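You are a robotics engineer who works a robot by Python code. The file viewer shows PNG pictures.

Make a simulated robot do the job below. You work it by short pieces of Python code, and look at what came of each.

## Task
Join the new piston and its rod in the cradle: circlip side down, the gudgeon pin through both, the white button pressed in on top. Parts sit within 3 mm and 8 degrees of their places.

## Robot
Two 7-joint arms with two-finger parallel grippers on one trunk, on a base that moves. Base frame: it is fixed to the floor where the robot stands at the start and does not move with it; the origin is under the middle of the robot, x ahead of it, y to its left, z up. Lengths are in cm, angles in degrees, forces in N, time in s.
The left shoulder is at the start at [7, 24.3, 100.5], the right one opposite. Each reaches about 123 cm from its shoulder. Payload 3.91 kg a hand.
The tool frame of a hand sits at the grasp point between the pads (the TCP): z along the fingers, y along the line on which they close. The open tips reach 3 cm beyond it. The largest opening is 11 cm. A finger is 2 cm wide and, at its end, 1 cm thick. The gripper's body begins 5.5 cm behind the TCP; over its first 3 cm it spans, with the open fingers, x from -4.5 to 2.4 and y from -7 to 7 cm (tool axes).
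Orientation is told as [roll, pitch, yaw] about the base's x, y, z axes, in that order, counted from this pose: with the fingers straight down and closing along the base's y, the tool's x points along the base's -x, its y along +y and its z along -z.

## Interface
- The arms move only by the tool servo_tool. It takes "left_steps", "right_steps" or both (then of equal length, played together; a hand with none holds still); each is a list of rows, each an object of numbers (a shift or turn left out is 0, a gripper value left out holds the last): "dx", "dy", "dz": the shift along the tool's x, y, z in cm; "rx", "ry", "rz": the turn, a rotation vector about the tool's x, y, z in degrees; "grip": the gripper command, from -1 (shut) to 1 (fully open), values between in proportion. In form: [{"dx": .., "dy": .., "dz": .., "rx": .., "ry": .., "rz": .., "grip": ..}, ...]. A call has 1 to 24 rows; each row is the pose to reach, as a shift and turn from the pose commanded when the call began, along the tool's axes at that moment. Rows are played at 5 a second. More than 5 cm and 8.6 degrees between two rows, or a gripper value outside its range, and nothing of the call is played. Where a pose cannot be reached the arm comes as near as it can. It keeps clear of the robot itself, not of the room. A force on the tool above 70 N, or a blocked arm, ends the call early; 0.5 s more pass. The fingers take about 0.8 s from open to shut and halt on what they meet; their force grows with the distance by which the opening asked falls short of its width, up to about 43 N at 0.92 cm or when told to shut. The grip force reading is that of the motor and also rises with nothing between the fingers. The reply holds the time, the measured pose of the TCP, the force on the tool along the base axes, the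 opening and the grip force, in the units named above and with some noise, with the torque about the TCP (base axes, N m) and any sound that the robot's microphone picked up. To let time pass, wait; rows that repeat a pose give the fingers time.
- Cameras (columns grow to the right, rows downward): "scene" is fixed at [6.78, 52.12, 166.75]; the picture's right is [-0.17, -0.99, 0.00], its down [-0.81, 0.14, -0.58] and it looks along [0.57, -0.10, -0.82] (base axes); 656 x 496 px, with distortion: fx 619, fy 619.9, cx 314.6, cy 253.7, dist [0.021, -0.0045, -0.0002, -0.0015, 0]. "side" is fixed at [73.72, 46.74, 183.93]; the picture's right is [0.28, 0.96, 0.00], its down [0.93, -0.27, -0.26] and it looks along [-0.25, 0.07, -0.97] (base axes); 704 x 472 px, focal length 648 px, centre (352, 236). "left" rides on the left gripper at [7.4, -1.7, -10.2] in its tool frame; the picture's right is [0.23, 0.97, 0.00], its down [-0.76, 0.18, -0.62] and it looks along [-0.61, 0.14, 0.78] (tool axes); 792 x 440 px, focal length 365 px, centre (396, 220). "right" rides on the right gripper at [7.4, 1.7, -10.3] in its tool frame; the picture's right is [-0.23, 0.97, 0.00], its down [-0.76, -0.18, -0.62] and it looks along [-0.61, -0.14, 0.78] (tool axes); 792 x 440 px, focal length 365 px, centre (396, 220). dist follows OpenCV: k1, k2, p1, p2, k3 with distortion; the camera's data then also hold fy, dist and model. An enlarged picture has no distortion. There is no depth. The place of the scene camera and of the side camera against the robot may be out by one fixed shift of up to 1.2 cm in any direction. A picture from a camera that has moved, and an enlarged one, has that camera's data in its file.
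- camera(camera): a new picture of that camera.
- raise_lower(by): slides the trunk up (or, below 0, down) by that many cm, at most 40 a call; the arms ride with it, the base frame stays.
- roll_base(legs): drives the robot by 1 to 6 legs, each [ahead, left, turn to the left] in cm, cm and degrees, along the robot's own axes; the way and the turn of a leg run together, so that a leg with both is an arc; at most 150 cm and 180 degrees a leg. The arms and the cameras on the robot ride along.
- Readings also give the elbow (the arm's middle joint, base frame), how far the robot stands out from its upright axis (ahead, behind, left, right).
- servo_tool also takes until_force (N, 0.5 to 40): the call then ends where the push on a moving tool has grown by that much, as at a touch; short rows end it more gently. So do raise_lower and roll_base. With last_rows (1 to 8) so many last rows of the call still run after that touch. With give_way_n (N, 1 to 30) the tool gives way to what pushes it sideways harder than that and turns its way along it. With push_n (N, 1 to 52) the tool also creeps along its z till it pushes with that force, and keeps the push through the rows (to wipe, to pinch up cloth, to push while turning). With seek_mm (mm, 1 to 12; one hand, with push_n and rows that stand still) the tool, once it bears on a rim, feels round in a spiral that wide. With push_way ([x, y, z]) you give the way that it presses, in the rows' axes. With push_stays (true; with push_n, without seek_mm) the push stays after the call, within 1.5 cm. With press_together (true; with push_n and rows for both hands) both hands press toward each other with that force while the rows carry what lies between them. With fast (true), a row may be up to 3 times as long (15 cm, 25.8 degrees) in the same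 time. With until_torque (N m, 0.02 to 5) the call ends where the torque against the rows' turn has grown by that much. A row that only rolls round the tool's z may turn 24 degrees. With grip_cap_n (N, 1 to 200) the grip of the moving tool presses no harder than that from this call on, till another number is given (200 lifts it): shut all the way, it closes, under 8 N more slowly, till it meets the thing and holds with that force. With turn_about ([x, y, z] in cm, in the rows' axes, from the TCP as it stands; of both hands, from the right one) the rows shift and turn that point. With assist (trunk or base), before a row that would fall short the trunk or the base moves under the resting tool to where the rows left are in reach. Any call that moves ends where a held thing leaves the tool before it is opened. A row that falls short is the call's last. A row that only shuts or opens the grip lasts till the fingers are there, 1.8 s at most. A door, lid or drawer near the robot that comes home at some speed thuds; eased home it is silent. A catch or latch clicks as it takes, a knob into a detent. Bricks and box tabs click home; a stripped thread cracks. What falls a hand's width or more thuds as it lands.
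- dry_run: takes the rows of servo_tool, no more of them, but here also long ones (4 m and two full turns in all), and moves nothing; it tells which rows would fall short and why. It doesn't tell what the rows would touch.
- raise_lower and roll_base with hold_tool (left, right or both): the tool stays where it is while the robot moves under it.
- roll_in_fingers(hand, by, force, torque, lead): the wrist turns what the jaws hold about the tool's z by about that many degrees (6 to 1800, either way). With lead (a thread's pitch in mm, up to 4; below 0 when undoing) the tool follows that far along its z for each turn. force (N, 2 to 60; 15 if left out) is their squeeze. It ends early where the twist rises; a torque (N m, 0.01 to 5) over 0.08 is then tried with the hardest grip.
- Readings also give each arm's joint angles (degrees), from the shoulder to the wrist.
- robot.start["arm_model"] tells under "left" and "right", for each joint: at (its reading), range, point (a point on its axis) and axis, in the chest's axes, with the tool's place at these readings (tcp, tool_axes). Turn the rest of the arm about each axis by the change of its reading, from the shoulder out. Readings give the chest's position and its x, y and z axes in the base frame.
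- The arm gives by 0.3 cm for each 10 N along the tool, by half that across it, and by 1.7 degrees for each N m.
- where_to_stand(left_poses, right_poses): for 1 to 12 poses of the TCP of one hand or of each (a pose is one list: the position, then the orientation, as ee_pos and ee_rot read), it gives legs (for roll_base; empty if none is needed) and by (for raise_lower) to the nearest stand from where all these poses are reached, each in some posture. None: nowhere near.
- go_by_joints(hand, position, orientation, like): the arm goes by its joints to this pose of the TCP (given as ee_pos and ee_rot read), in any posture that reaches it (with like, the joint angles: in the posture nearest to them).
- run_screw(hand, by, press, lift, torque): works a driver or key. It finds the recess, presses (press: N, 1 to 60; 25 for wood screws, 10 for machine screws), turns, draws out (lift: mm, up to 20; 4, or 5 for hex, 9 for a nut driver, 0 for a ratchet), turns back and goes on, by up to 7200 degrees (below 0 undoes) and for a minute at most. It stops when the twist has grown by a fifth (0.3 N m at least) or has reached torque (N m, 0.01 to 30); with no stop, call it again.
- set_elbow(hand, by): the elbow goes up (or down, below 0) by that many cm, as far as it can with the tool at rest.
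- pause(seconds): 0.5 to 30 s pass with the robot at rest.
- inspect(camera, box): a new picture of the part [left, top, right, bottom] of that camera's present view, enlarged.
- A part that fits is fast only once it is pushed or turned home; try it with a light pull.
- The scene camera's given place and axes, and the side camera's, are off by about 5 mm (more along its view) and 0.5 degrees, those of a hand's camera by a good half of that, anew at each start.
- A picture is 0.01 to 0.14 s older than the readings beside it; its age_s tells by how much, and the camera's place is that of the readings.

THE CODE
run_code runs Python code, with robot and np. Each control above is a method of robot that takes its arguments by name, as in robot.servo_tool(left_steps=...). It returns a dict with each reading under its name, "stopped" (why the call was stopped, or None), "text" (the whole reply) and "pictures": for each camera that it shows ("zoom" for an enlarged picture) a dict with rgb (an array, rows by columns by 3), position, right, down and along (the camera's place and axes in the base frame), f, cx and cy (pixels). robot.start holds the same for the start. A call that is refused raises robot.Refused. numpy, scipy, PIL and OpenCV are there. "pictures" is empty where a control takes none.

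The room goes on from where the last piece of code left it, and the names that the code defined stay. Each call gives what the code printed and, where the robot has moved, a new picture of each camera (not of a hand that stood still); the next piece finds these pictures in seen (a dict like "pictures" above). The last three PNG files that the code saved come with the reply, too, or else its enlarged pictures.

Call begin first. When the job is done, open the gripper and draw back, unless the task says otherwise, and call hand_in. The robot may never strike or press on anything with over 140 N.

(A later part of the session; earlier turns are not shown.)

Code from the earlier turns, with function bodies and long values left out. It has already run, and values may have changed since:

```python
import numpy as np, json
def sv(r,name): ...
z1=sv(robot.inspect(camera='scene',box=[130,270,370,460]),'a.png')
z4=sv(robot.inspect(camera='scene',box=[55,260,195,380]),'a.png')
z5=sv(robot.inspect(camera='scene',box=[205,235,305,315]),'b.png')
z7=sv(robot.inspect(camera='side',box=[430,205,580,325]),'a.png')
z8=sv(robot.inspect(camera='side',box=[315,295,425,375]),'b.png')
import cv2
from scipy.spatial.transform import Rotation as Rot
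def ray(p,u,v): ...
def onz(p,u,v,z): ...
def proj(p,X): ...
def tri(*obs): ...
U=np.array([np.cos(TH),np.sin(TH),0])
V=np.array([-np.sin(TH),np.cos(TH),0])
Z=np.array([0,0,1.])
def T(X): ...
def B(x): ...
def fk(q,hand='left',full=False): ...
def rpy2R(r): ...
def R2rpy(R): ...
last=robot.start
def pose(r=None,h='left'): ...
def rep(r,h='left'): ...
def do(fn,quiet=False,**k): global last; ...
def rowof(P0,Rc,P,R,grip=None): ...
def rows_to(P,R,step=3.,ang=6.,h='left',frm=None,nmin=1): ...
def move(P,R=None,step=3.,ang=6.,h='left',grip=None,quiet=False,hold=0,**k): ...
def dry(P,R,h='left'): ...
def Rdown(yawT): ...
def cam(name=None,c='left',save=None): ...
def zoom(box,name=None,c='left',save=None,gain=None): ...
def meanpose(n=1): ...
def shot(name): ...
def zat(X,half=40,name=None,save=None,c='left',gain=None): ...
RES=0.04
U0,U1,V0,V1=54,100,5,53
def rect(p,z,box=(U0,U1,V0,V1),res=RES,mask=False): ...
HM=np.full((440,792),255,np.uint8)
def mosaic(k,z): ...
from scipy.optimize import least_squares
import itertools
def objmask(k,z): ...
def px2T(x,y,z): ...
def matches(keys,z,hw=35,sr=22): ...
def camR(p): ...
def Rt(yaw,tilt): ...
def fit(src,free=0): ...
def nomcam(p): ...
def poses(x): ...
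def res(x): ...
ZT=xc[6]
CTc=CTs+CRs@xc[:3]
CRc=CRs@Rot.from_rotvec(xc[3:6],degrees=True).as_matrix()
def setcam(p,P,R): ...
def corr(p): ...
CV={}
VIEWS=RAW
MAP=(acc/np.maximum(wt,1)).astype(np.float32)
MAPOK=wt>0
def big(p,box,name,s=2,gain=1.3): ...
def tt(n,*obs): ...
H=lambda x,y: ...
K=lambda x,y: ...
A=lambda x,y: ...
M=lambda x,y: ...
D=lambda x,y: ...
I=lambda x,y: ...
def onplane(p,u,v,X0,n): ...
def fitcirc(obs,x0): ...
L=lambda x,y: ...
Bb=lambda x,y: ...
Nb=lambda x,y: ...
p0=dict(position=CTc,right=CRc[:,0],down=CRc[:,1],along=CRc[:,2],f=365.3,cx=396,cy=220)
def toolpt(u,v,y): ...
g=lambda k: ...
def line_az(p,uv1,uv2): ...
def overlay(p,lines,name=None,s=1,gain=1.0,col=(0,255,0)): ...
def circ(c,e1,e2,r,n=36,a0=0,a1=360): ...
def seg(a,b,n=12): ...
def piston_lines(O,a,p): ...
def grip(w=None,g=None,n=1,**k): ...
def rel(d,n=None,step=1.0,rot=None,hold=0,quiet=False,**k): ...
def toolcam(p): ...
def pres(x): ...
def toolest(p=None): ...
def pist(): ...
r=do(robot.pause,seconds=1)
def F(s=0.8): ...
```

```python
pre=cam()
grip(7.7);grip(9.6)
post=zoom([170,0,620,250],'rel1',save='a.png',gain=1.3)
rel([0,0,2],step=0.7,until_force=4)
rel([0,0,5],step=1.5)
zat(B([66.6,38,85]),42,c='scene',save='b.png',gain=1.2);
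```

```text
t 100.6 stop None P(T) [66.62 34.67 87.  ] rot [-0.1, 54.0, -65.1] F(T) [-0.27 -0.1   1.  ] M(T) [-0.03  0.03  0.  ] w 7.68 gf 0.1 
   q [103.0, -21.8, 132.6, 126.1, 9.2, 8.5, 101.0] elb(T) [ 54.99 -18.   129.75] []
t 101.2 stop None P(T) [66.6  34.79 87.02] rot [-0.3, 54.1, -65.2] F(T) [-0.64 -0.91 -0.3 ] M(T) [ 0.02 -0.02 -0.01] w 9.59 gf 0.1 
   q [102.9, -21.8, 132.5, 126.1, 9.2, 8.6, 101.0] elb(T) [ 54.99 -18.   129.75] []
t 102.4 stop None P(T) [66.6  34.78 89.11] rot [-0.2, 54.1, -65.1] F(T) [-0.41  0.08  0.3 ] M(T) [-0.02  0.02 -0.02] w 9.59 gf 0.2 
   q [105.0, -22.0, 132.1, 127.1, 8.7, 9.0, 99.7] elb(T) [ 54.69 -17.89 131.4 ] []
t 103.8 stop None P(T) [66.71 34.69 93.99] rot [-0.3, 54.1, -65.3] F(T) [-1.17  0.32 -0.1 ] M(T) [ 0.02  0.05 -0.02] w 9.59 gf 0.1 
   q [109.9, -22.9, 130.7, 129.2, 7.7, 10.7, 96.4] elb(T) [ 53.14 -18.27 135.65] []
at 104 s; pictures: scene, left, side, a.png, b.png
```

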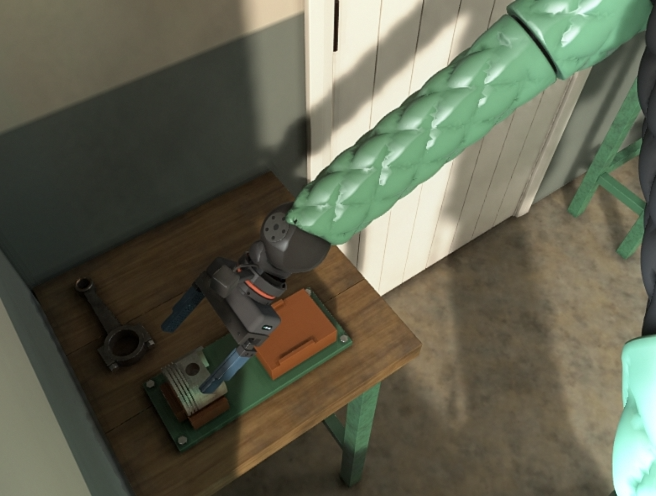

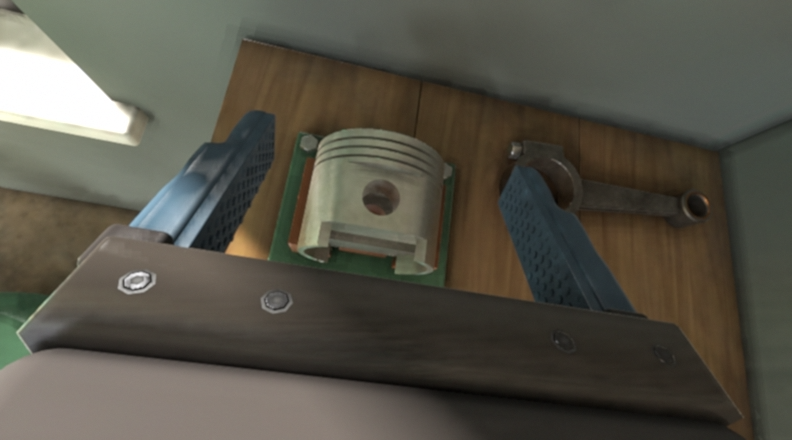

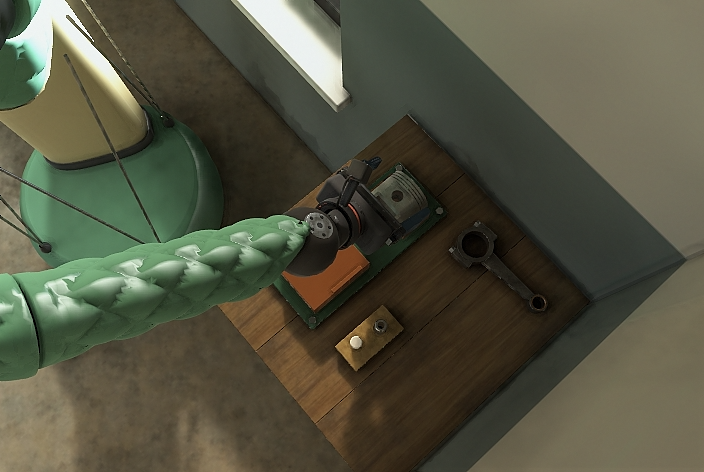

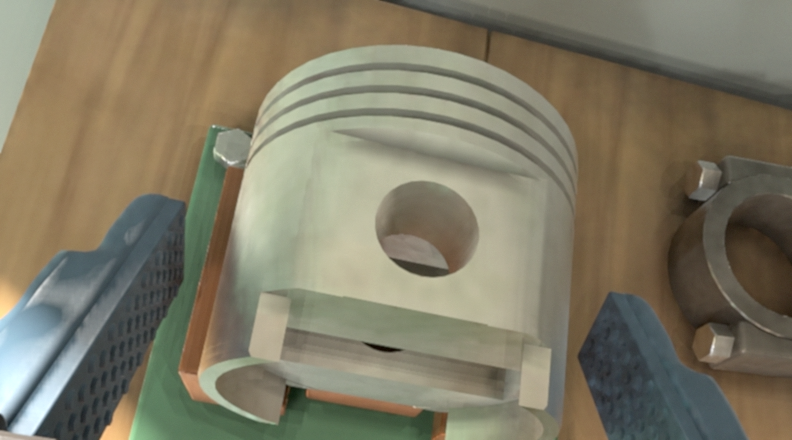

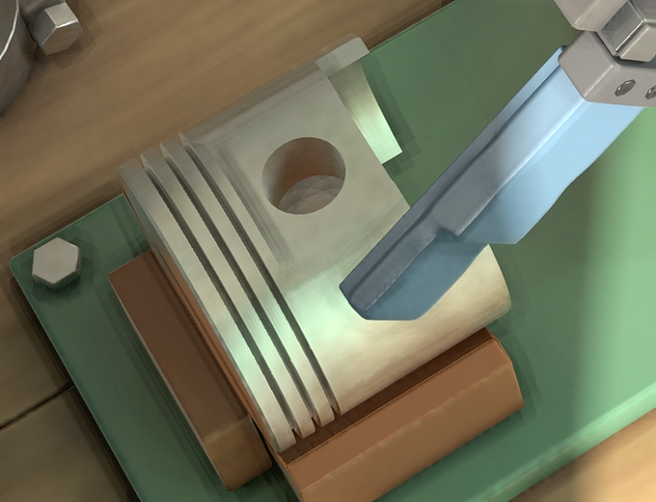

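```python
def handmask(w):
    m=np.full((440,792),255,np.uint8)
    cv2.fillPoly(m,[np.array([(0,270),(45,215),(110,228),(690,315),(792,400),(792,440),(0,440)])],0)
    for sg in (-1,1):
        pts=np.array([[x,sg*(w/2+y),z] for x in(-1.2,1.3) for y,z in((-0.15,3.2),(1.4,3.2),(2.2,1),(-0.15,-6),(3,-6))])
        cv2.fillConvexPoly(m,cv2.convexHull(proj(p0,pts).astype(np.int32)),0)
    return m
BOXES=[(60.5,73.5,14,44.7,81.5),(62,72,15.5,28.5,85.5),(62,72,33.0,43.5,89.5),(77,83,14.5,25.5,82),(78,81,16.5,23.5,85.8),(76,84,38,47.5,82.3),(83,95.7,40.5,45.5,82.3),(98,110,0,60,80.3),(50,110,50.3,60,80.3),(50,56,0,60,80.3),(50,110,0,6.5,80.3)]
def localize(name,extra=(),sr=10,hw=30,verbose=True):
    global HM,VIEWS
    HM=handmask(last['left_gripper_width'])
    c=corr(VIEWS[name]);P=c['position'];R=camR(c)
    for it in range(2):
        tmp={name+s:setcam(VIEWS[name+s],P,R) for s in ['','_a','_b','_c']}
        RAW=VIEWS;VIEWS=tmp
        try: im,ok=mosaic(name,ZT)
        finally: VIEWS=RAW
        M=np.full(ok.shape,255,np.uint8)
        for (a,b,c_,d,h) in list(BOXES)+list(extra):
            pts=[]
            for x,y,w in itertools.product((a,b),(c_,d),(ZT,h)):
                X=B([x,y,w]);Y=T(P+(X-P)*(ZT-P[2])/(X[2]-P[2]));pts.append([(Y[0]-U0)/RES,(V1-Y[1])/RES])
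            cv2.fillConvexPoly(M,cv2.convexHull(np.array(pts).astype(np.int32)),0)
        both=cv2.erode(((M>0)&ok&MAPOK).astype(np.uint8),np.ones((2*hw+5,2*hw+5),np.uint8))
        X=[];uv=[]
        for y in range(hw+sr,both.shape[0]-hw-sr,20):
            for x in range(hw+sr,both.shape[1]-hw-sr,12):
                if not both[y,x]:continue
                t=np.clip(MAP[y-hw:y+hw+1,x-hw:x+hw+1],-.08,.08).astype(np.float32);s=np.clip(im[y-hw-sr:y+hw+sr+1,x-hw-sr:x+hw+sr+1],-.08,.08).astype(np.float32)
                c=cv2.matchTemplate(s,t,cv2.TM_CCOEFF_NORMED);j,i=np.unravel_index(c.argmax(),c.shape)
                if c[j,i]<0.6 or min(i,j)<2 or max(i,j)>2*sr-2:continue
                dx=(c[j,i-1]-c[j,i+1])/(2*(c[j,i-1]-2*c[j,i]+c[j,i+1]));dy=(c[j-2,i]-c[j+2,i])/((c[j-2,i]-2*c[j,i]+c[j+2,i]))
                X.append(px2T(x,y,ZT));uv.append(B(px2T(x+i-sr+dx,y+j-sr+dy,ZT))-P)
        if len(X)<8:
            print('few matches',len(X));break
        X=np.array(X);d=np.array(uv)@R
        c0=corr(VIEWS[name]);P0=c0['position'];R0_=camR(c0)
        def r(x):
            w=d@(Rot.from_rotvec(x[3:],degrees=True).as_matrix()@R0_).T;Pq=P0+x[:3]
            e=((T(Pq+w*((ZT-Pq[2])/w[:,2])[:,None])-X)[:,:2]*[1,.5]/0.02).ravel()
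            return np.r_[np.sign(e)*np.sqrt(2*(np.sqrt(1+e*e)-1)),x/[.05,.05,.05,.07,.07,.07]]
        s=least_squares(r,np.zeros(6));P=P0+s.x[:3];R=Rot.from_rotvec(s.x[3:],degrees=True).as_matrix()@R0_
        if it and verbose:print('loc',name,len(X),T(s.x[:3]),s.x[3:],'res',np.median(abs(s.fun))*.02)
    for n in VIEWS:
        if n==name or n.startswith(name+'_'):CV[n]=setcam(VIEWS[n],P,R)
    Rtool=R@CRc.T
    return P-Rtool@CTc,Rtool
def camto(C,R): return np.array(C)-R@CTc
Rv=Rt(-90,45)
move(camto(B([66.6,36.75,106]),Rv),Rv,grip=1)
shot('P');zat(B([66.6,36.75,88.7]),37,'P_z',save='a.png',gain=1.3);print(T(localize('P')[0]),T(CV['P']['position']))
```

```text
t 104.9 stop None P(T) [68.24 38.87 93.54] rot [0.0, 44.7, -65.0] F(T) [ 0.75 -1.01  0.5 ] M(T) [-0.02  0.02  0.01] w 10.99 gf 0.0 
   q [117.2, -10.9, 133.3, 127.4, 5.5, 6.7, 90.0] elb(T) [ 57.26  -8.07 142.83] []
loc P 62 [ 0.05 -0.06  0.05] [-0.06  0.05  0.02] res 0.0034775427423043514
[68.26 38.95 93.57] [ 66.58  36.94 105.92]
at 105 s; pictures: scene, left, side, a.png
```

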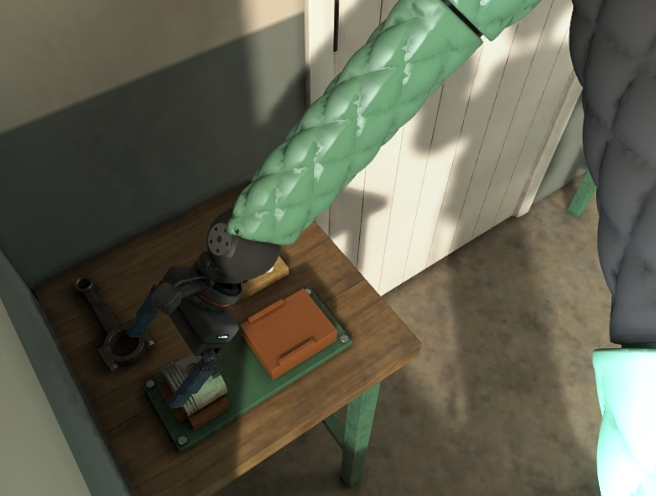

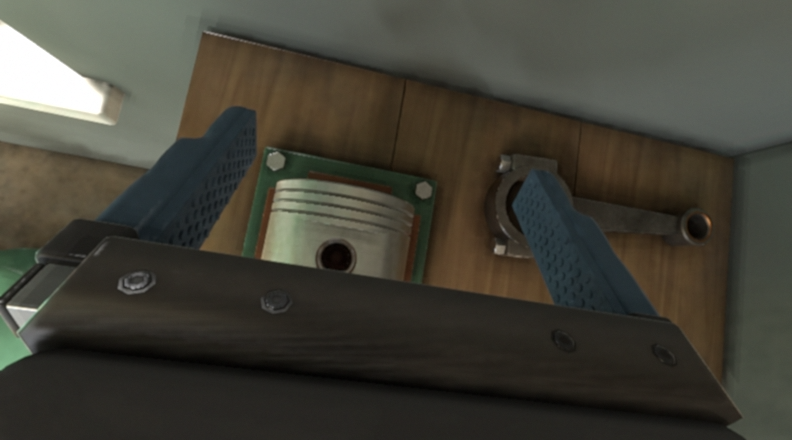

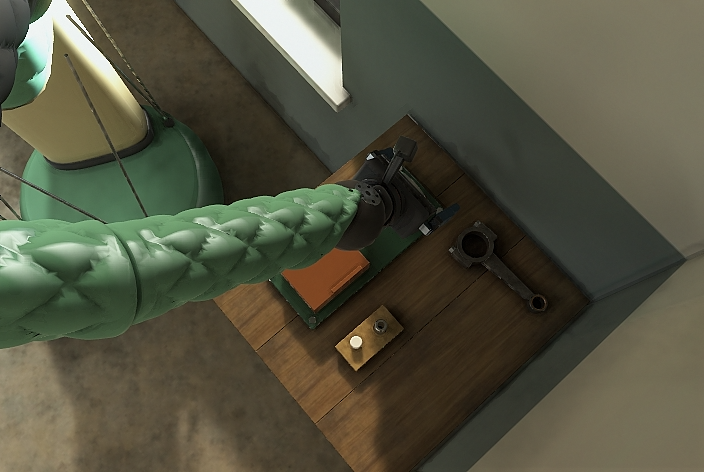

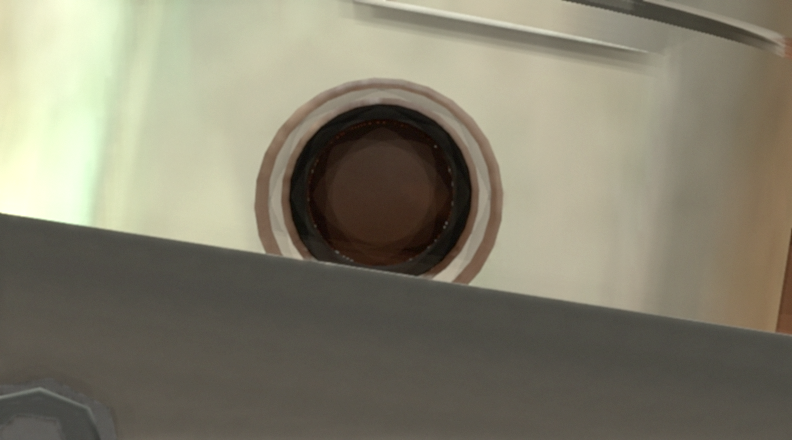

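```python
move(B([70,35,98]),Rt(-100,0))
move(B([69,29,96]),Rt(-235,0))
shot('Q');zat(B([66.6,36,86.5]),70,'Q_z',save='a.png',gain=1.2);print(T(localize('Q')[0]))
move(B([73,37,97]),Rt(-176,0))
shot('R');zat(B([66.6,36.75,88]),70,'R_z',save='b.png',gain=1.2);print(T(localize('R')[0]))
```

```text
t 108.1 stop None P(T) [69.79 34.96 98.12] rot [-0.3, -0.1, -75.6] F(T) [-0.01  0.22  0.3 ] M(T) [-0.04 -0.   -0.02] w 10.99 gf 0.0 
   q [154.5, 24.2, 144.5, 124.9, -8.1, 20.5, 70.1] elb(T) [ 48.19  31.28 163.1 ] []
t 113.0 stop None P(T) [69.02 28.91 96.04] rot [-0.2, -0.3, 150.1] F(T) [-1.7   0.13 -0.2 ] M(T) [-0.02  0.01  0.03] w 10.99 gf 0.0 
   q [145.4, 13.3, 146.3, 127.6, 29.7, 18.4, -93.1] elb(T) [ 51.38  18.7  161.76] []
loc Q 21 [ 0.05  0.06 -0.05] [ 0.07 -0.05 -0.01] res 0.004594514058535507
[69.08 28.99 96.02]
t 116.0 stop None P(T) [73.02 37.02 96.95] rot [0.0, 0.2, -151.4] F(T) [0.  0.  0.2] M(T) [-0.02  0.03  0.01] w 10.99 gf 0.1 
   q [137.3, 9.6, 134.2, 120.2, 50.6, 31.6, -58.4] elb(T) [ 55.44  13.95 157.85] []
loc R 106 [ 0.04 -0.03  0.02] [0.08 0.01 0.02] res 0.004544606054496768
[73.11 37.09 96.95]
at 116 s; pictures: scene, left, side, a.png, b.png
```

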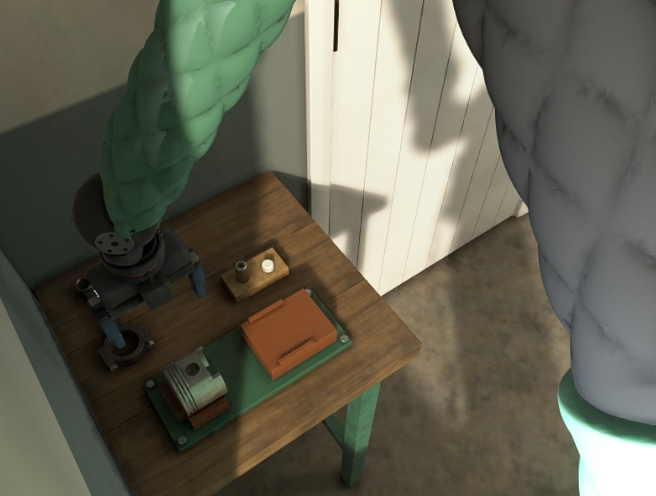

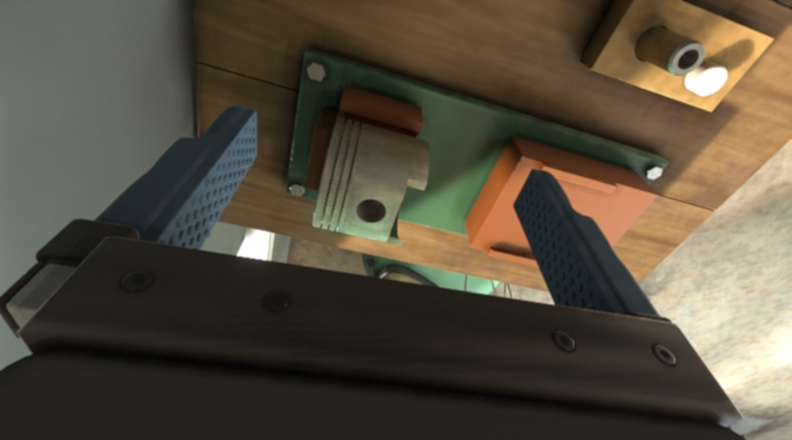

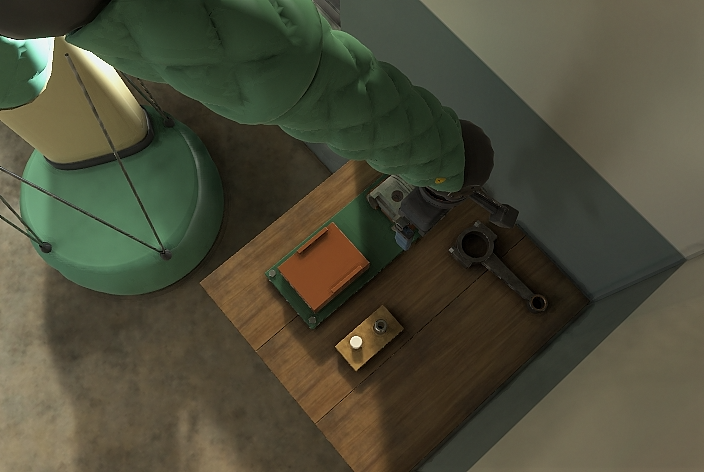

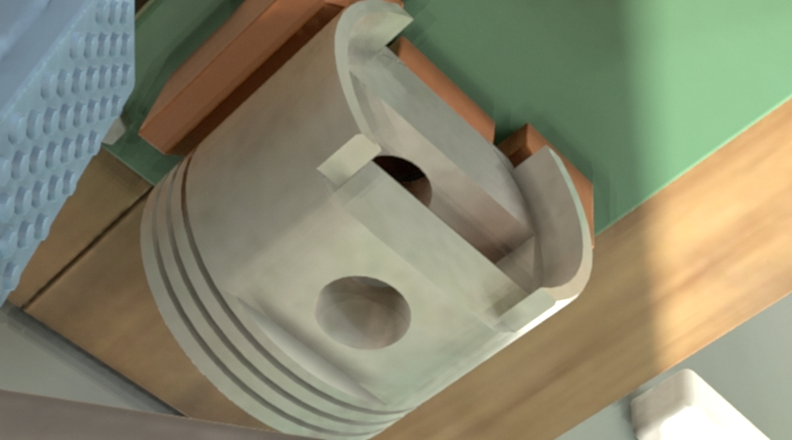

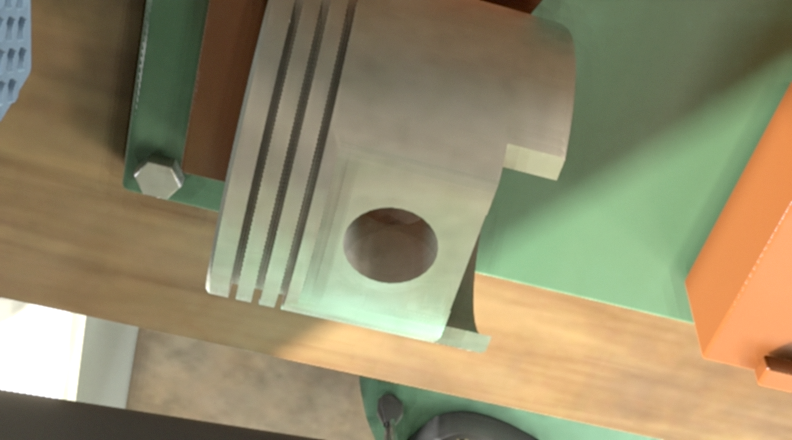

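```python
bore=fitcirc([('P_z',255,202),('P_z',504,202),('P_z',380,78),('P_z',292,114),('P_z',467,114),('Q_z',315,308),('Q_z',411,316),('Q_z',358,276),('Q_z',367,349),('R_z',344,246),('R_z',438,245),('R_z',394,208),('R_z',388,282)],[66.6,36.75,88.7,.93])
print('boss',[T(onz(CV['L_c'],*L(x,y)[1:],81.85)) for x,y in [(165,35),(378,66),(110,507),(328,527)]])
r=do(robot.set_elbow,hand='left',by=-20)
move(B([82,30,98]),Rt(-176,0))
ZS=zoom([125,300,285,460],c='scene',save='a.png',gain=1.2)
ZD=zoom([290,150,470,290],c='side',save='b.png',gain=1.4)
```

```text
[66.57 36.75 88.84  0.94] rms 0.013133218360926478
boss [array([77.71, 46.1 , 81.85]), array([80.96, 46.34, 81.85]), array([78.21, 38.82, 81.85]), array([81.49, 39.12, 81.85])]
t 118.5 stop None P(T) [73.01 37.04 96.95] rot [-0.1, 0.3, -151.5] F(T) [ 0.2  -0.75  0.1 ] M(T) [ 0.04  0.01 -0.01] w 10.99 gf 0.1 
   q [110.8, -8.2, 112.8, 120.1, 81.5, 63.3, -77.4] elb(T) [ 61.15  -5.97 138.45] []
t 119.7 stop None P(T) [82.23 29.92 98.01] rot [0.1, -0.2, -150.9] F(T) [ 0.36 -0.17 -0.2 ] M(T) [-0.    0.04  0.01] w 10.99 gf 0.2 
   q [109.9, -12.8, 113.6, 110.3, 77.6, 66.4, -61.9] elb(T) [ 59.06 -10.28 137.41] []
at 120 s; pictures: scene, left, side, a.png, b.png
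```

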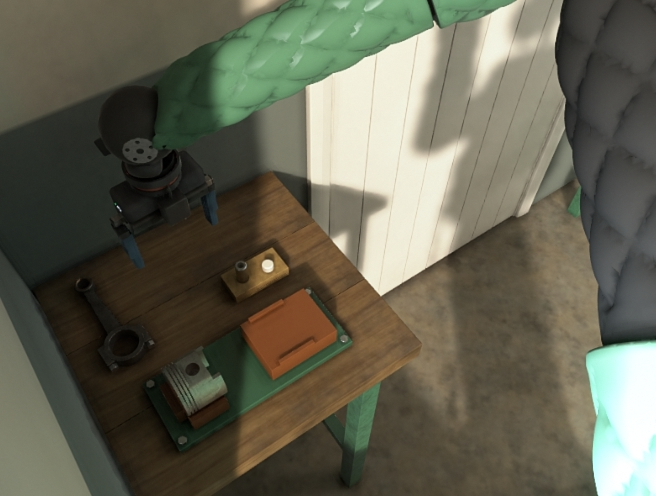

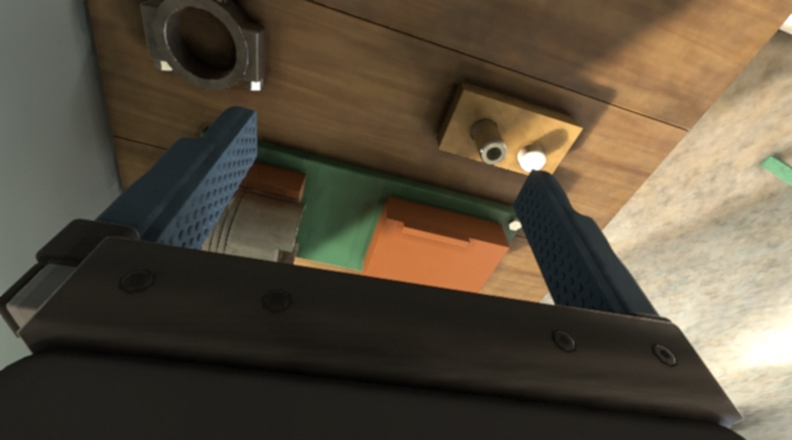

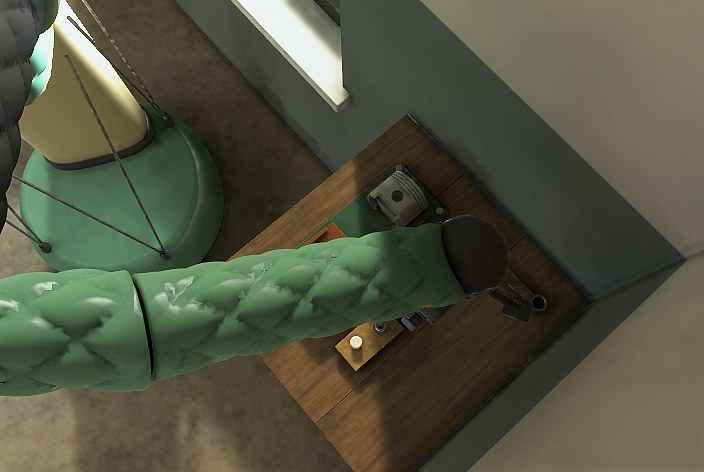

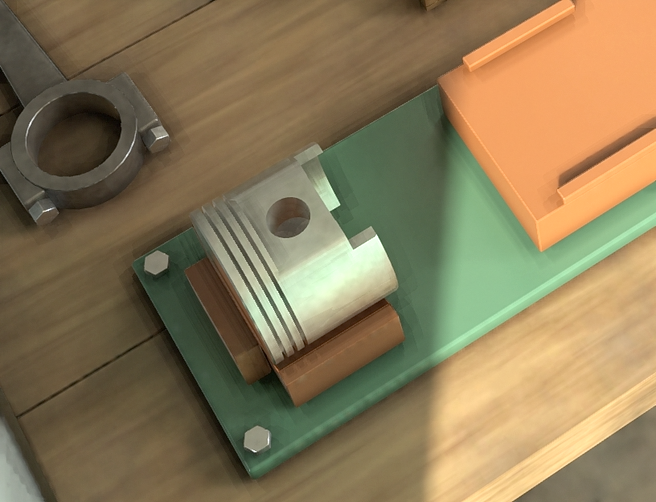

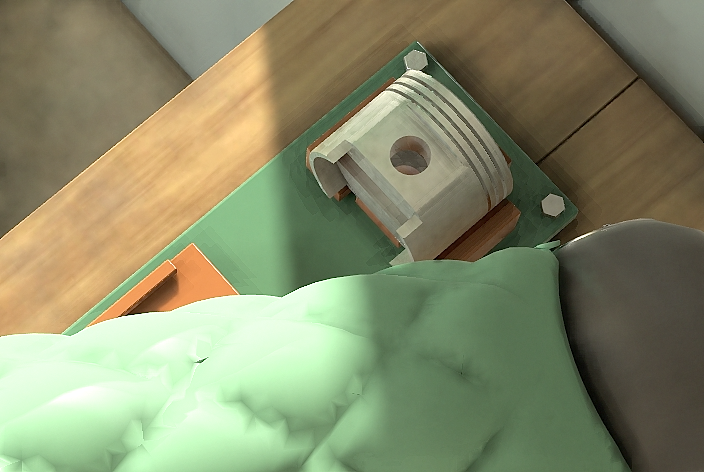

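```python
def calfix(obs):
    def mk(p,x):
        return setcam(p,p['position']+x[:3],Rot.from_rotvec(x[3:],degrees=True).as_matrix()@camR(p))
    def r(x):
        return np.r_[np.concatenate([(proj(mk(p,x),B(X))-uv)/p['f']*100/0.04 for p,uv,X in obs]),x/[1,1,1,.5,.5,.5]]
    s=least_squares(r,np.zeros(6));print(s.x,s.fun[:-6]*.04);return lambda p:mk(p,s.x)
BORE=np.array([66.57,36.75,88.84])
fscene=calfix([(ZS,(289,217),BORE),(ZS,(156,263),(71.58,42.23,81.65)),(ZS,(257,439),(61.57,42.21,81.65)),(ZS,(440,78),(70.98,27.25,84.56)),(ZS,(537,220),(62.2,27.25,84.56)),(z1,(471,49),(71.02,15.88,84.53)),(z1,(557,160),(62.2,15.88,84.53)),(z5,(238,191),(79.48,21.98,85.45)),(z4,(155,98),(93,43.54,82.15)),(z4,(323,346),(79.61,42.6,82.12))])
fside=calfix([(ZD,(410,155),BORE),(ZD,(553,205),(71.58,42.23,81.65)),(ZD,(416,60),(61.57,42.21,81.65)),(ZD,(192,243),(62.2,27.25,84.56)),(z8,(416,178),(79.48,21.98,85.45)),(z7,(485,382),(93,43.54,82.15)),(z7,(235,155),(79.61,42.6,82.12))])
RB=np.array([79.61,42.6,ZT]);RANG=4.05;rd=np.array([np.cos(np.radians(RANG)),np.sin(np.radians(RANG)),0])
GR=4.4
Rr=Rdown(RANG-180);Pr=B(RB+rd*GR+[0,0,3.22])
grip(5.0)
move(Pr+[0,0,11]+B([2,-1,0]),Rr)
def rod_lines(O,d,n):
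    s=np.cross(n,d);t=O+n*2.05
    return [circ(t,d,s,2.97,48),circ(t,d,s,2.25,36),circ(t+d*13.42,d,s,1.17,24),circ(t+d*13.42,d,s,1.42,24),seg(t-n*.3+d*2.8+s*1.15,t-n*.3+d*12.1+s*.72),seg(t-n*.3+d*2.8-s*1.15,t-n*.3+d*12.1-s*.72),seg(t-n*.25+s*3.64-d*1.65,t-n*.25+s*3.64+d*1.65),seg(t-n*.25-s*3.64-d*1.65,t-n*.25-s*3.64+d*1.65)]
shot('S');zoom([230,0,570,190],'S_z');print(T(localize('S')[0]))
overlay(CV['S_z'],rod_lines(B(RB),B(rd),Z),'a.png',1.3,1.3);
```

```text
[ 0.26 -1.18 -1.12  0.06 -0.31  0.26] [-0.03 -0.03  0.04 -0.01  0.04  0.03 -0.1   0.07 -0.    0.05 -0.07 -0.04
  0.05 -0.08  0.1   0.11 -0.04 -0.03  0.01 -0.06]
[-0.24 -0.72 -0.08 -0.2  -0.02  0.14] [ 0.    0.   -0.01 -0.01 -0.06  0.01  0.05  0.01 -0.03 -0.01 -0.    0.03
  0.04 -0.03]
t 120.4 stop None P(T) [82.24 29.96 98.16] rot [0.1, -0.4, -150.9] F(T) [-0.11 -0.72 -0.1 ] M(T) [-0.   -0.01  0.01] w 5.07 gf 0.1 
   q [109.8, -12.7, 113.6, 110.2, 77.6, 66.5, -61.8] elb(T) [ 59.18 -10.11 137.21] []
t 122.0 stop None P(T) [85.93 41.87 94.21] rot [0.1, 0.2, -151.4] F(T) [-0.05  0.13 -0.1 ] M(T) [ 0.01 -0.    0.02] w 5.07 gf 0.0 
   q [105.5, 0.2, 112.2, 100.5, 78.5, 65.9, -66.7] elb(T) [ 65.35   0.41 133.52] []
loc S 299 [ 0.01 -0.05 -0.07] [ 0.04  0.13 -0.05] res 0.00949593862021233
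[85.88 42.01 94.05]
at 123 s; pictures: scene, left, side, a.png
```

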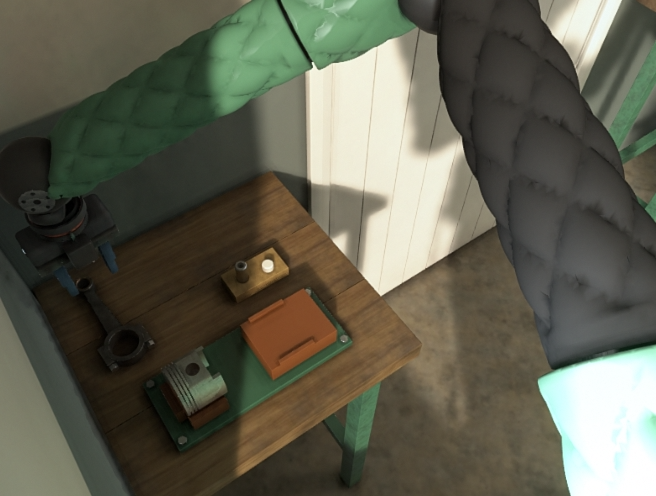

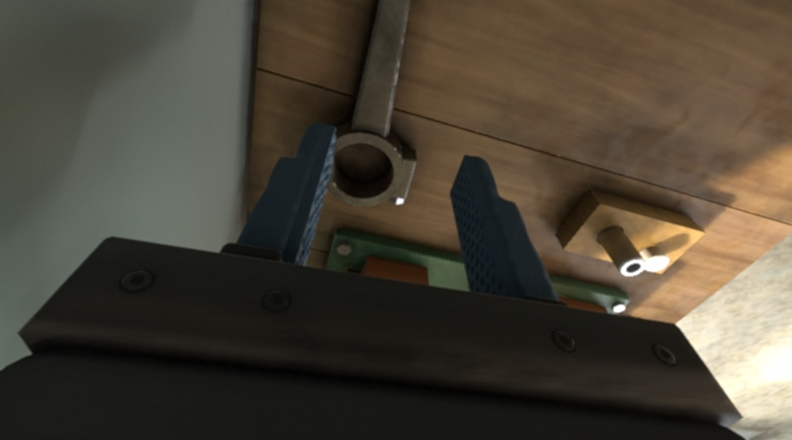

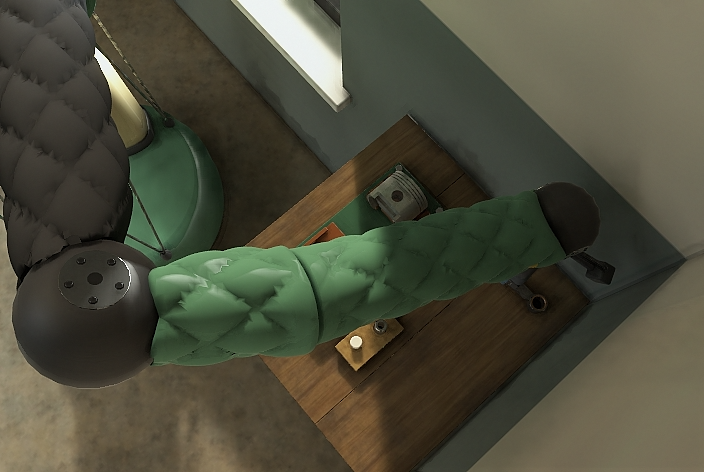

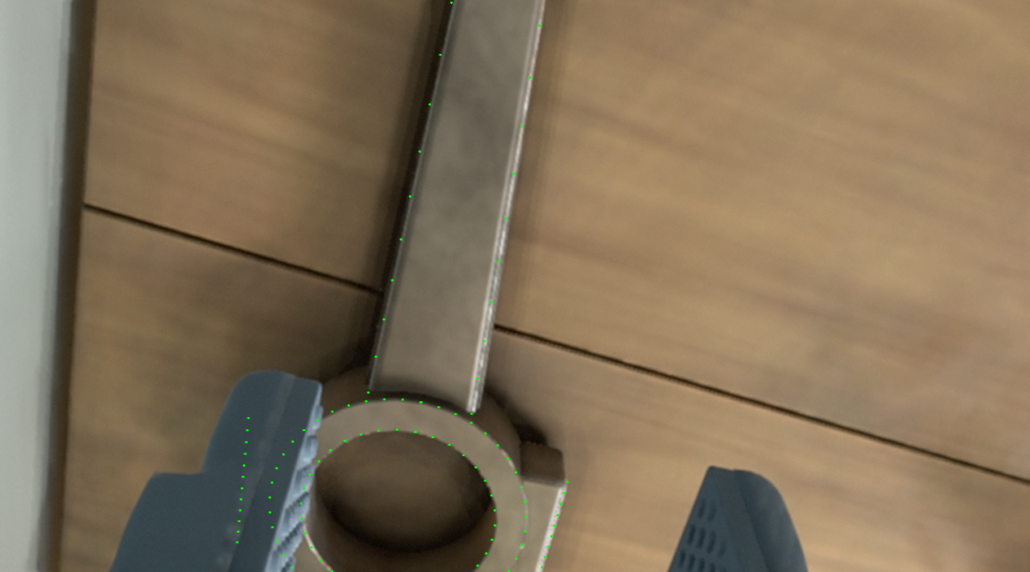

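```python
move(Pr+[0,0,7],Rr,step=1.5,until_force=4)
move(Pr+[0,0,2.6],Rr,step=1.2,until_force=4)
meanpose();p=corr(zoom([190,0,610,233]));overlay(p,rod_lines(B(RB),B(rd),Z),'a.png',1.3,1.3);print(T(toolest()[0]),T(Pr))
```

```text
t 125.2 stop None P(T) [83.97 42.87 90.4 ] rot [0.1, 0.2, -151.4] F(T) [-0.28  0.35  0.  ] M(T) [-0.03  0.01 -0.03] w 5.07 gf 0.0 
   q [104.1, 1.5, 114.6, 101.9, 81.0, 63.2, -69.8] elb(T) [ 66.54   1.5  132.12] []
t 127.4 stop None P(T) [84.17 42.89 85.88] rot [-0.1, -0.2, -150.8] F(T) [0.71 0.11 0.7 ] M(T) [ 0.    0.01 -0.01] w 5.07 gf 0.0 
   q [101.0, 2.4, 116.9, 100.5, 83.4, 61.3, -69.5] elb(T) [ 67.04   1.66 129.17] []
[84.04 42.83 85.93] [84.   42.91 83.3 ]
at 128 s; pictures: scene, left, side, a.png
```

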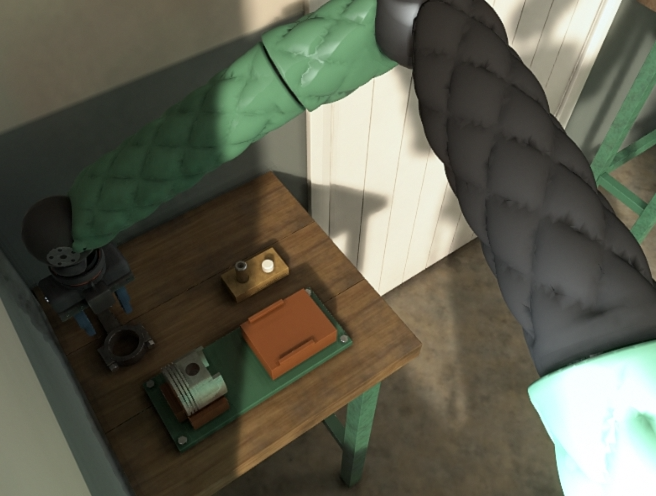

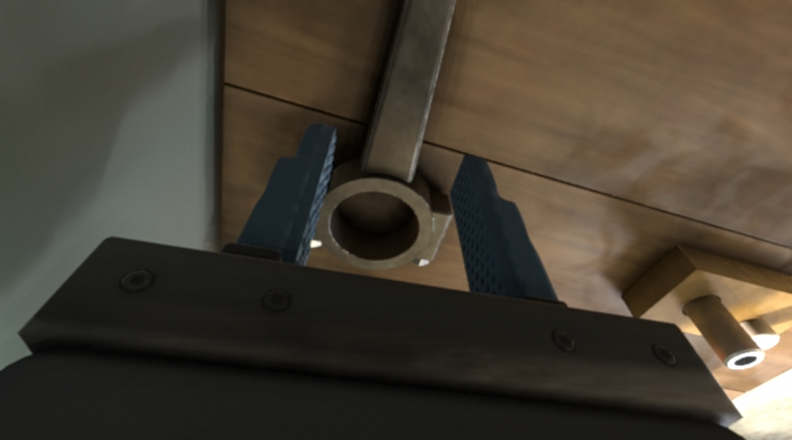

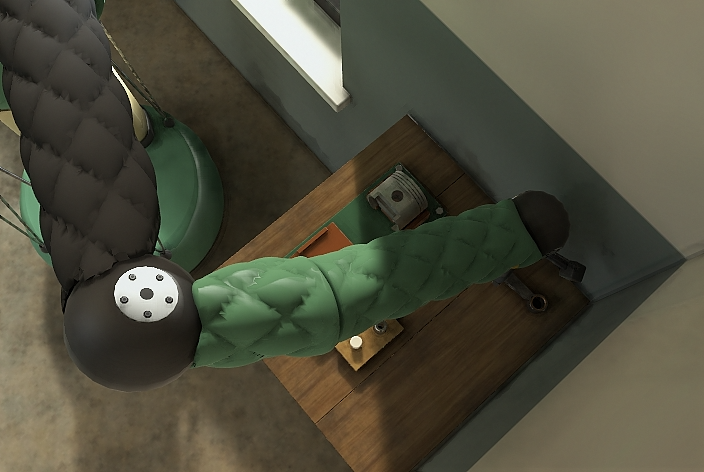

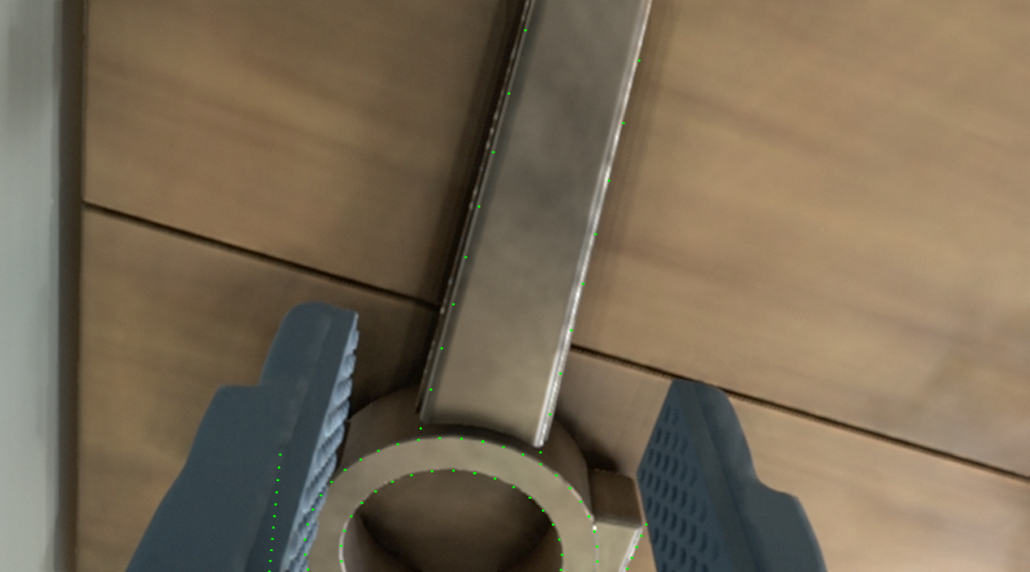

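```python
rel([-0.02,0.06,-2.63],n=5,until_force=4)
if not last['stopped']:
    meanpose();p=corr(zoom([190,0,610,233]));overlay(p,rod_lines(B(RB),B(rd),Z),'a.png',1.3,1.3);print(T(toolest()[0]))
    grip(2.9);grip(g=-1,grip_cap_n=12);grip(g=-1,n=3,grip_cap_n=200);F()
    Pg,Rg=toolest();print(T(Pg),R2rpy(Rg))
    g0=zoom([190,0,720,295],'g0',save='b.png',gain=1.3)
    sg0=fscene(zat(B([86,43,81]),62,c='scene'))
    rel([0,0,1.5],step=0.5);F()
    g1=zoom([190,0,720,295],'g1',save='c.png',gain=1.3)
```

```text
t 129.5 stop None P(T) [84.13 43.   83.31] rot [-0.1, -0.2, -150.9] F(T) [ 0.27 -0.13  0.3 ] M(T) [-0.01 -0.02 -0.01] w 5.07 gf 0.0 
   q [99.3, 3.1, 118.2, 99.5, 85.0, 60.3, -69.9] elb(T) [ 67.68   2.29 127.52] []
[84.07 42.99 83.34]
t 130.5 stop None P(T) [84.1  42.99 83.35] rot [-0.6, 0.1, -150.9] F(T) [-0.66 -0.47 -0.4 ] M(T) [ 0.    0.   -0.03] w 2.95 gf 0.1 
   q [99.3, 2.9, 118.1, 99.7, 85.2, 59.9, -70.0] elb(T) [ 67.39   2.06 127.42] []
t 131.5 stop None P(T) [84.11 42.99 83.33] rot [-0.5, -0.1, -150.8] F(T) [ 0.61  0.38 -0.1 ] M(T) [-0.01  0.    0.  ] w 2.31 gf 9.8 
   q [99.3, 3.0, 118.1, 99.7, 85.1, 60.1, -69.9] elb(T) [ 67.39   2.06 127.42] []
t 132.2 stop None P(T) [84.1  42.98 83.33] rot [-0.5, -0.2, -150.8] F(T) [0.73 0.87 0.1 ] M(T) [ 0.04 -0.15 -0.03] w 2.23 gf 41.1 
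   q [99.2, 3.0, 118.1, 99.6, 85.0, 60.1, -69.8] elb(T) [ 67.39   2.06 127.42] []
  meanF [ 0.03 -0.44  0.12] M [-0.02  0.02  0.  ]
[84.05 42.93 83.37] [  -0.44   -0.27 -150.84]
t 134.0 stop None P(T) [83.97 42.91 84.79] rot [-0.5, -0.2, -150.8] F(T) [-0.66 -0.24 -4.6 ] M(T) [ 0.01 -0.04 -0.02] w 2.23 gf 40.9 
   q [100.2, 2.5, 117.2, 100.3, 84.2, 60.8, -69.7] elb(T) [ 67.21   2.06 128.26] []
  meanF [-0.14  0.09 -4.57] M [-0.04 -0.05  0.01]
at 135 s; pictures: scene, left, side, a.png, b.png, c.png
```

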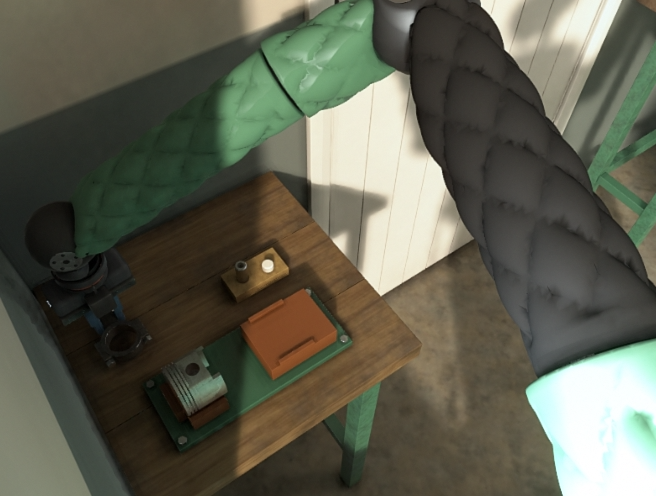

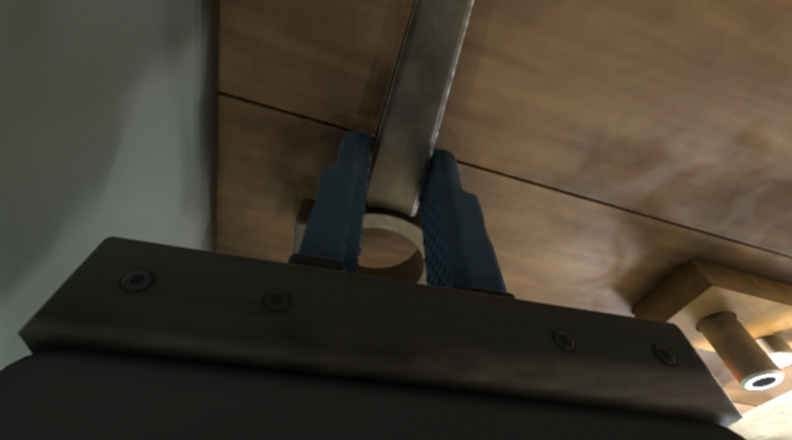

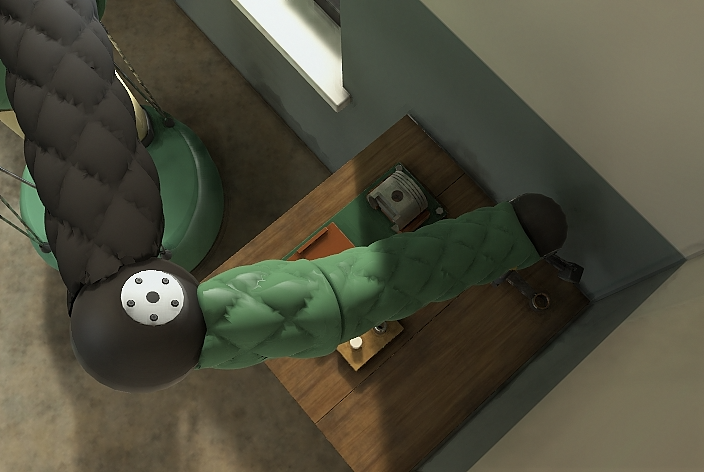

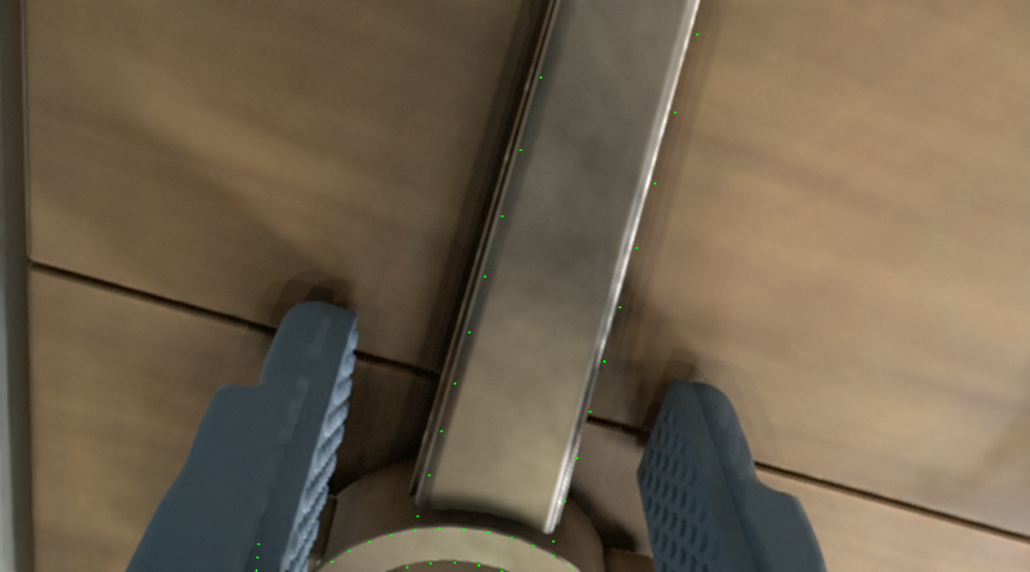

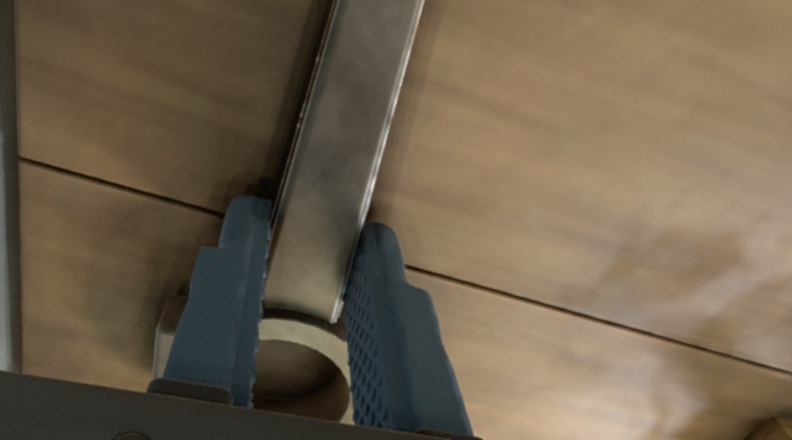

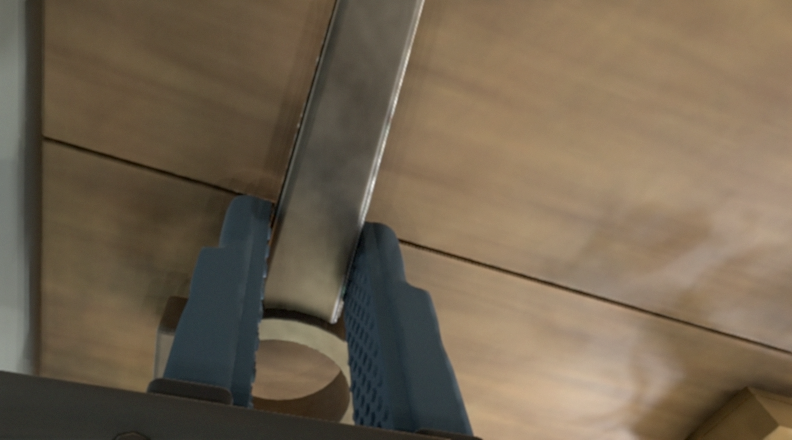

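```python
rodO=Rg.T@(B(RB)-Pg);rodM=Rg.T@np.stack([B(rd),np.cross(Z,B(rd)),Z],1);print(rodO,rodM*100)
rel([0,-1.5,8],step=1.5)
move(B([80,33,96]),Rdown(-176),step=2)
Rw=np.stack([V,-U,Z],1)@rodM.T
def rodtarget(vs,z,u=66.59): return B([u,vs-13.42,z])-Rw@rodO
move(B([74,26,96]),Rw,step=2,ang=5)
move(rodtarget(32.0,91),Rw,step=2)
move(rodtarget(32.0,86.2),Rw,step=1.2,until_force=4)
def rodpose(P=None,R=None):
    if P is None:P,R=toolest()
    O=P+R@rodO;Mw=R@rodM
    print('big',T(O),'small',T(O+13.42*Mw[:,0]),'n',T(Mw[:,2])*100);return O,Mw[:,0],Mw[:,2]
meanpose();rp=rodpose()
s1=fscene(zat(B([66.6,27,87]),70,c='scene'));overlay(s1,rod_lines(*rp),'a.png',1.5,1.2)
s2=fside(zat(B([66.6,28,87]),60,c='side'));overlay(s2,rod_lines(*rp),'b.png',1.5,1.2);
```

```text
[-4.44  0.01  3.31] [[ 100.      0.54   -0.47]
 [   0.53 -100.     -0.77]
 [  -0.48    0.77 -100.  ]]
t 136.5 stop None P(T) [84.01 41.32 92.77] rot [-0.5, -0.2, -150.9] F(T) [ 0.13  0.27 -4.7 ] M(T) [ 0.   -0.09  0.03] w 2.23 gf 41.3 
   q [105.2, -0.6, 113.4, 103.1, 79.4, 64.2, -67.8] elb(T) [ 65.15  -0.45 133.55] []
t 138.1 stop None P(T) [80.1  33.09 96.13] rot [0.2, 0.1, -151.3] F(T) [-0.41  0.3  -4.3 ] M(T) [-0.02 -0.06  0.02] w 2.23 gf 40.7 
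   q [109.0, -10.0, 114.2, 112.3, 80.0, 64.4, -67.3] elb(T) [ 60.45  -7.84 136.65] []
t 142.9 stop None P(T) [73.77 26.13 95.89] rot [-0.6, -0.1, -64.6] F(T) [-0.35 -0.28 -4.2 ] M(T) [ 0.01 -0.   -0.01] w 2.23 gf 41.3 
   q [110.1, -19.3, 116.1, 121.9, 83.0, 64.6, 18.8] elb(T) [ 55.24 -14.86 137.08] []
t 144.3 stop None P(T) [66.58 22.73 94.36] rot [-0.4, -0.2, -65.1] F(T) [ 0.66  1.68 -5.2 ] M(T) [ 0.02  0.04 -0.01] w 2.23 gf 41.3 
   q [119.6, -19.4, 128.2, 131.4, 84.7, 52.4, 14.1] elb(T) [ 52.17 -14.08 144.38] []
t 146.6 stop None P(T) [66.71 23.25 89.33] rot [-0.5, -0.2, -65.1] F(T) [ 0.01 -0.22 -4.5 ] M(T) [ 0.06  0.02 -0.01] w 2.23 gf 40.8 
   q [115.7, -16.7, 131.1, 130.1, 90.7, 49.9, 10.2] elb(T) [ 55.1  -12.75 141.52] []
big [66.59 18.78 86.13] small [66.63 32.2  86.15] n [ -0.18  -0.14 100.  ]
at 147 s; pictures: scene, left, side, a.png, b.png
```

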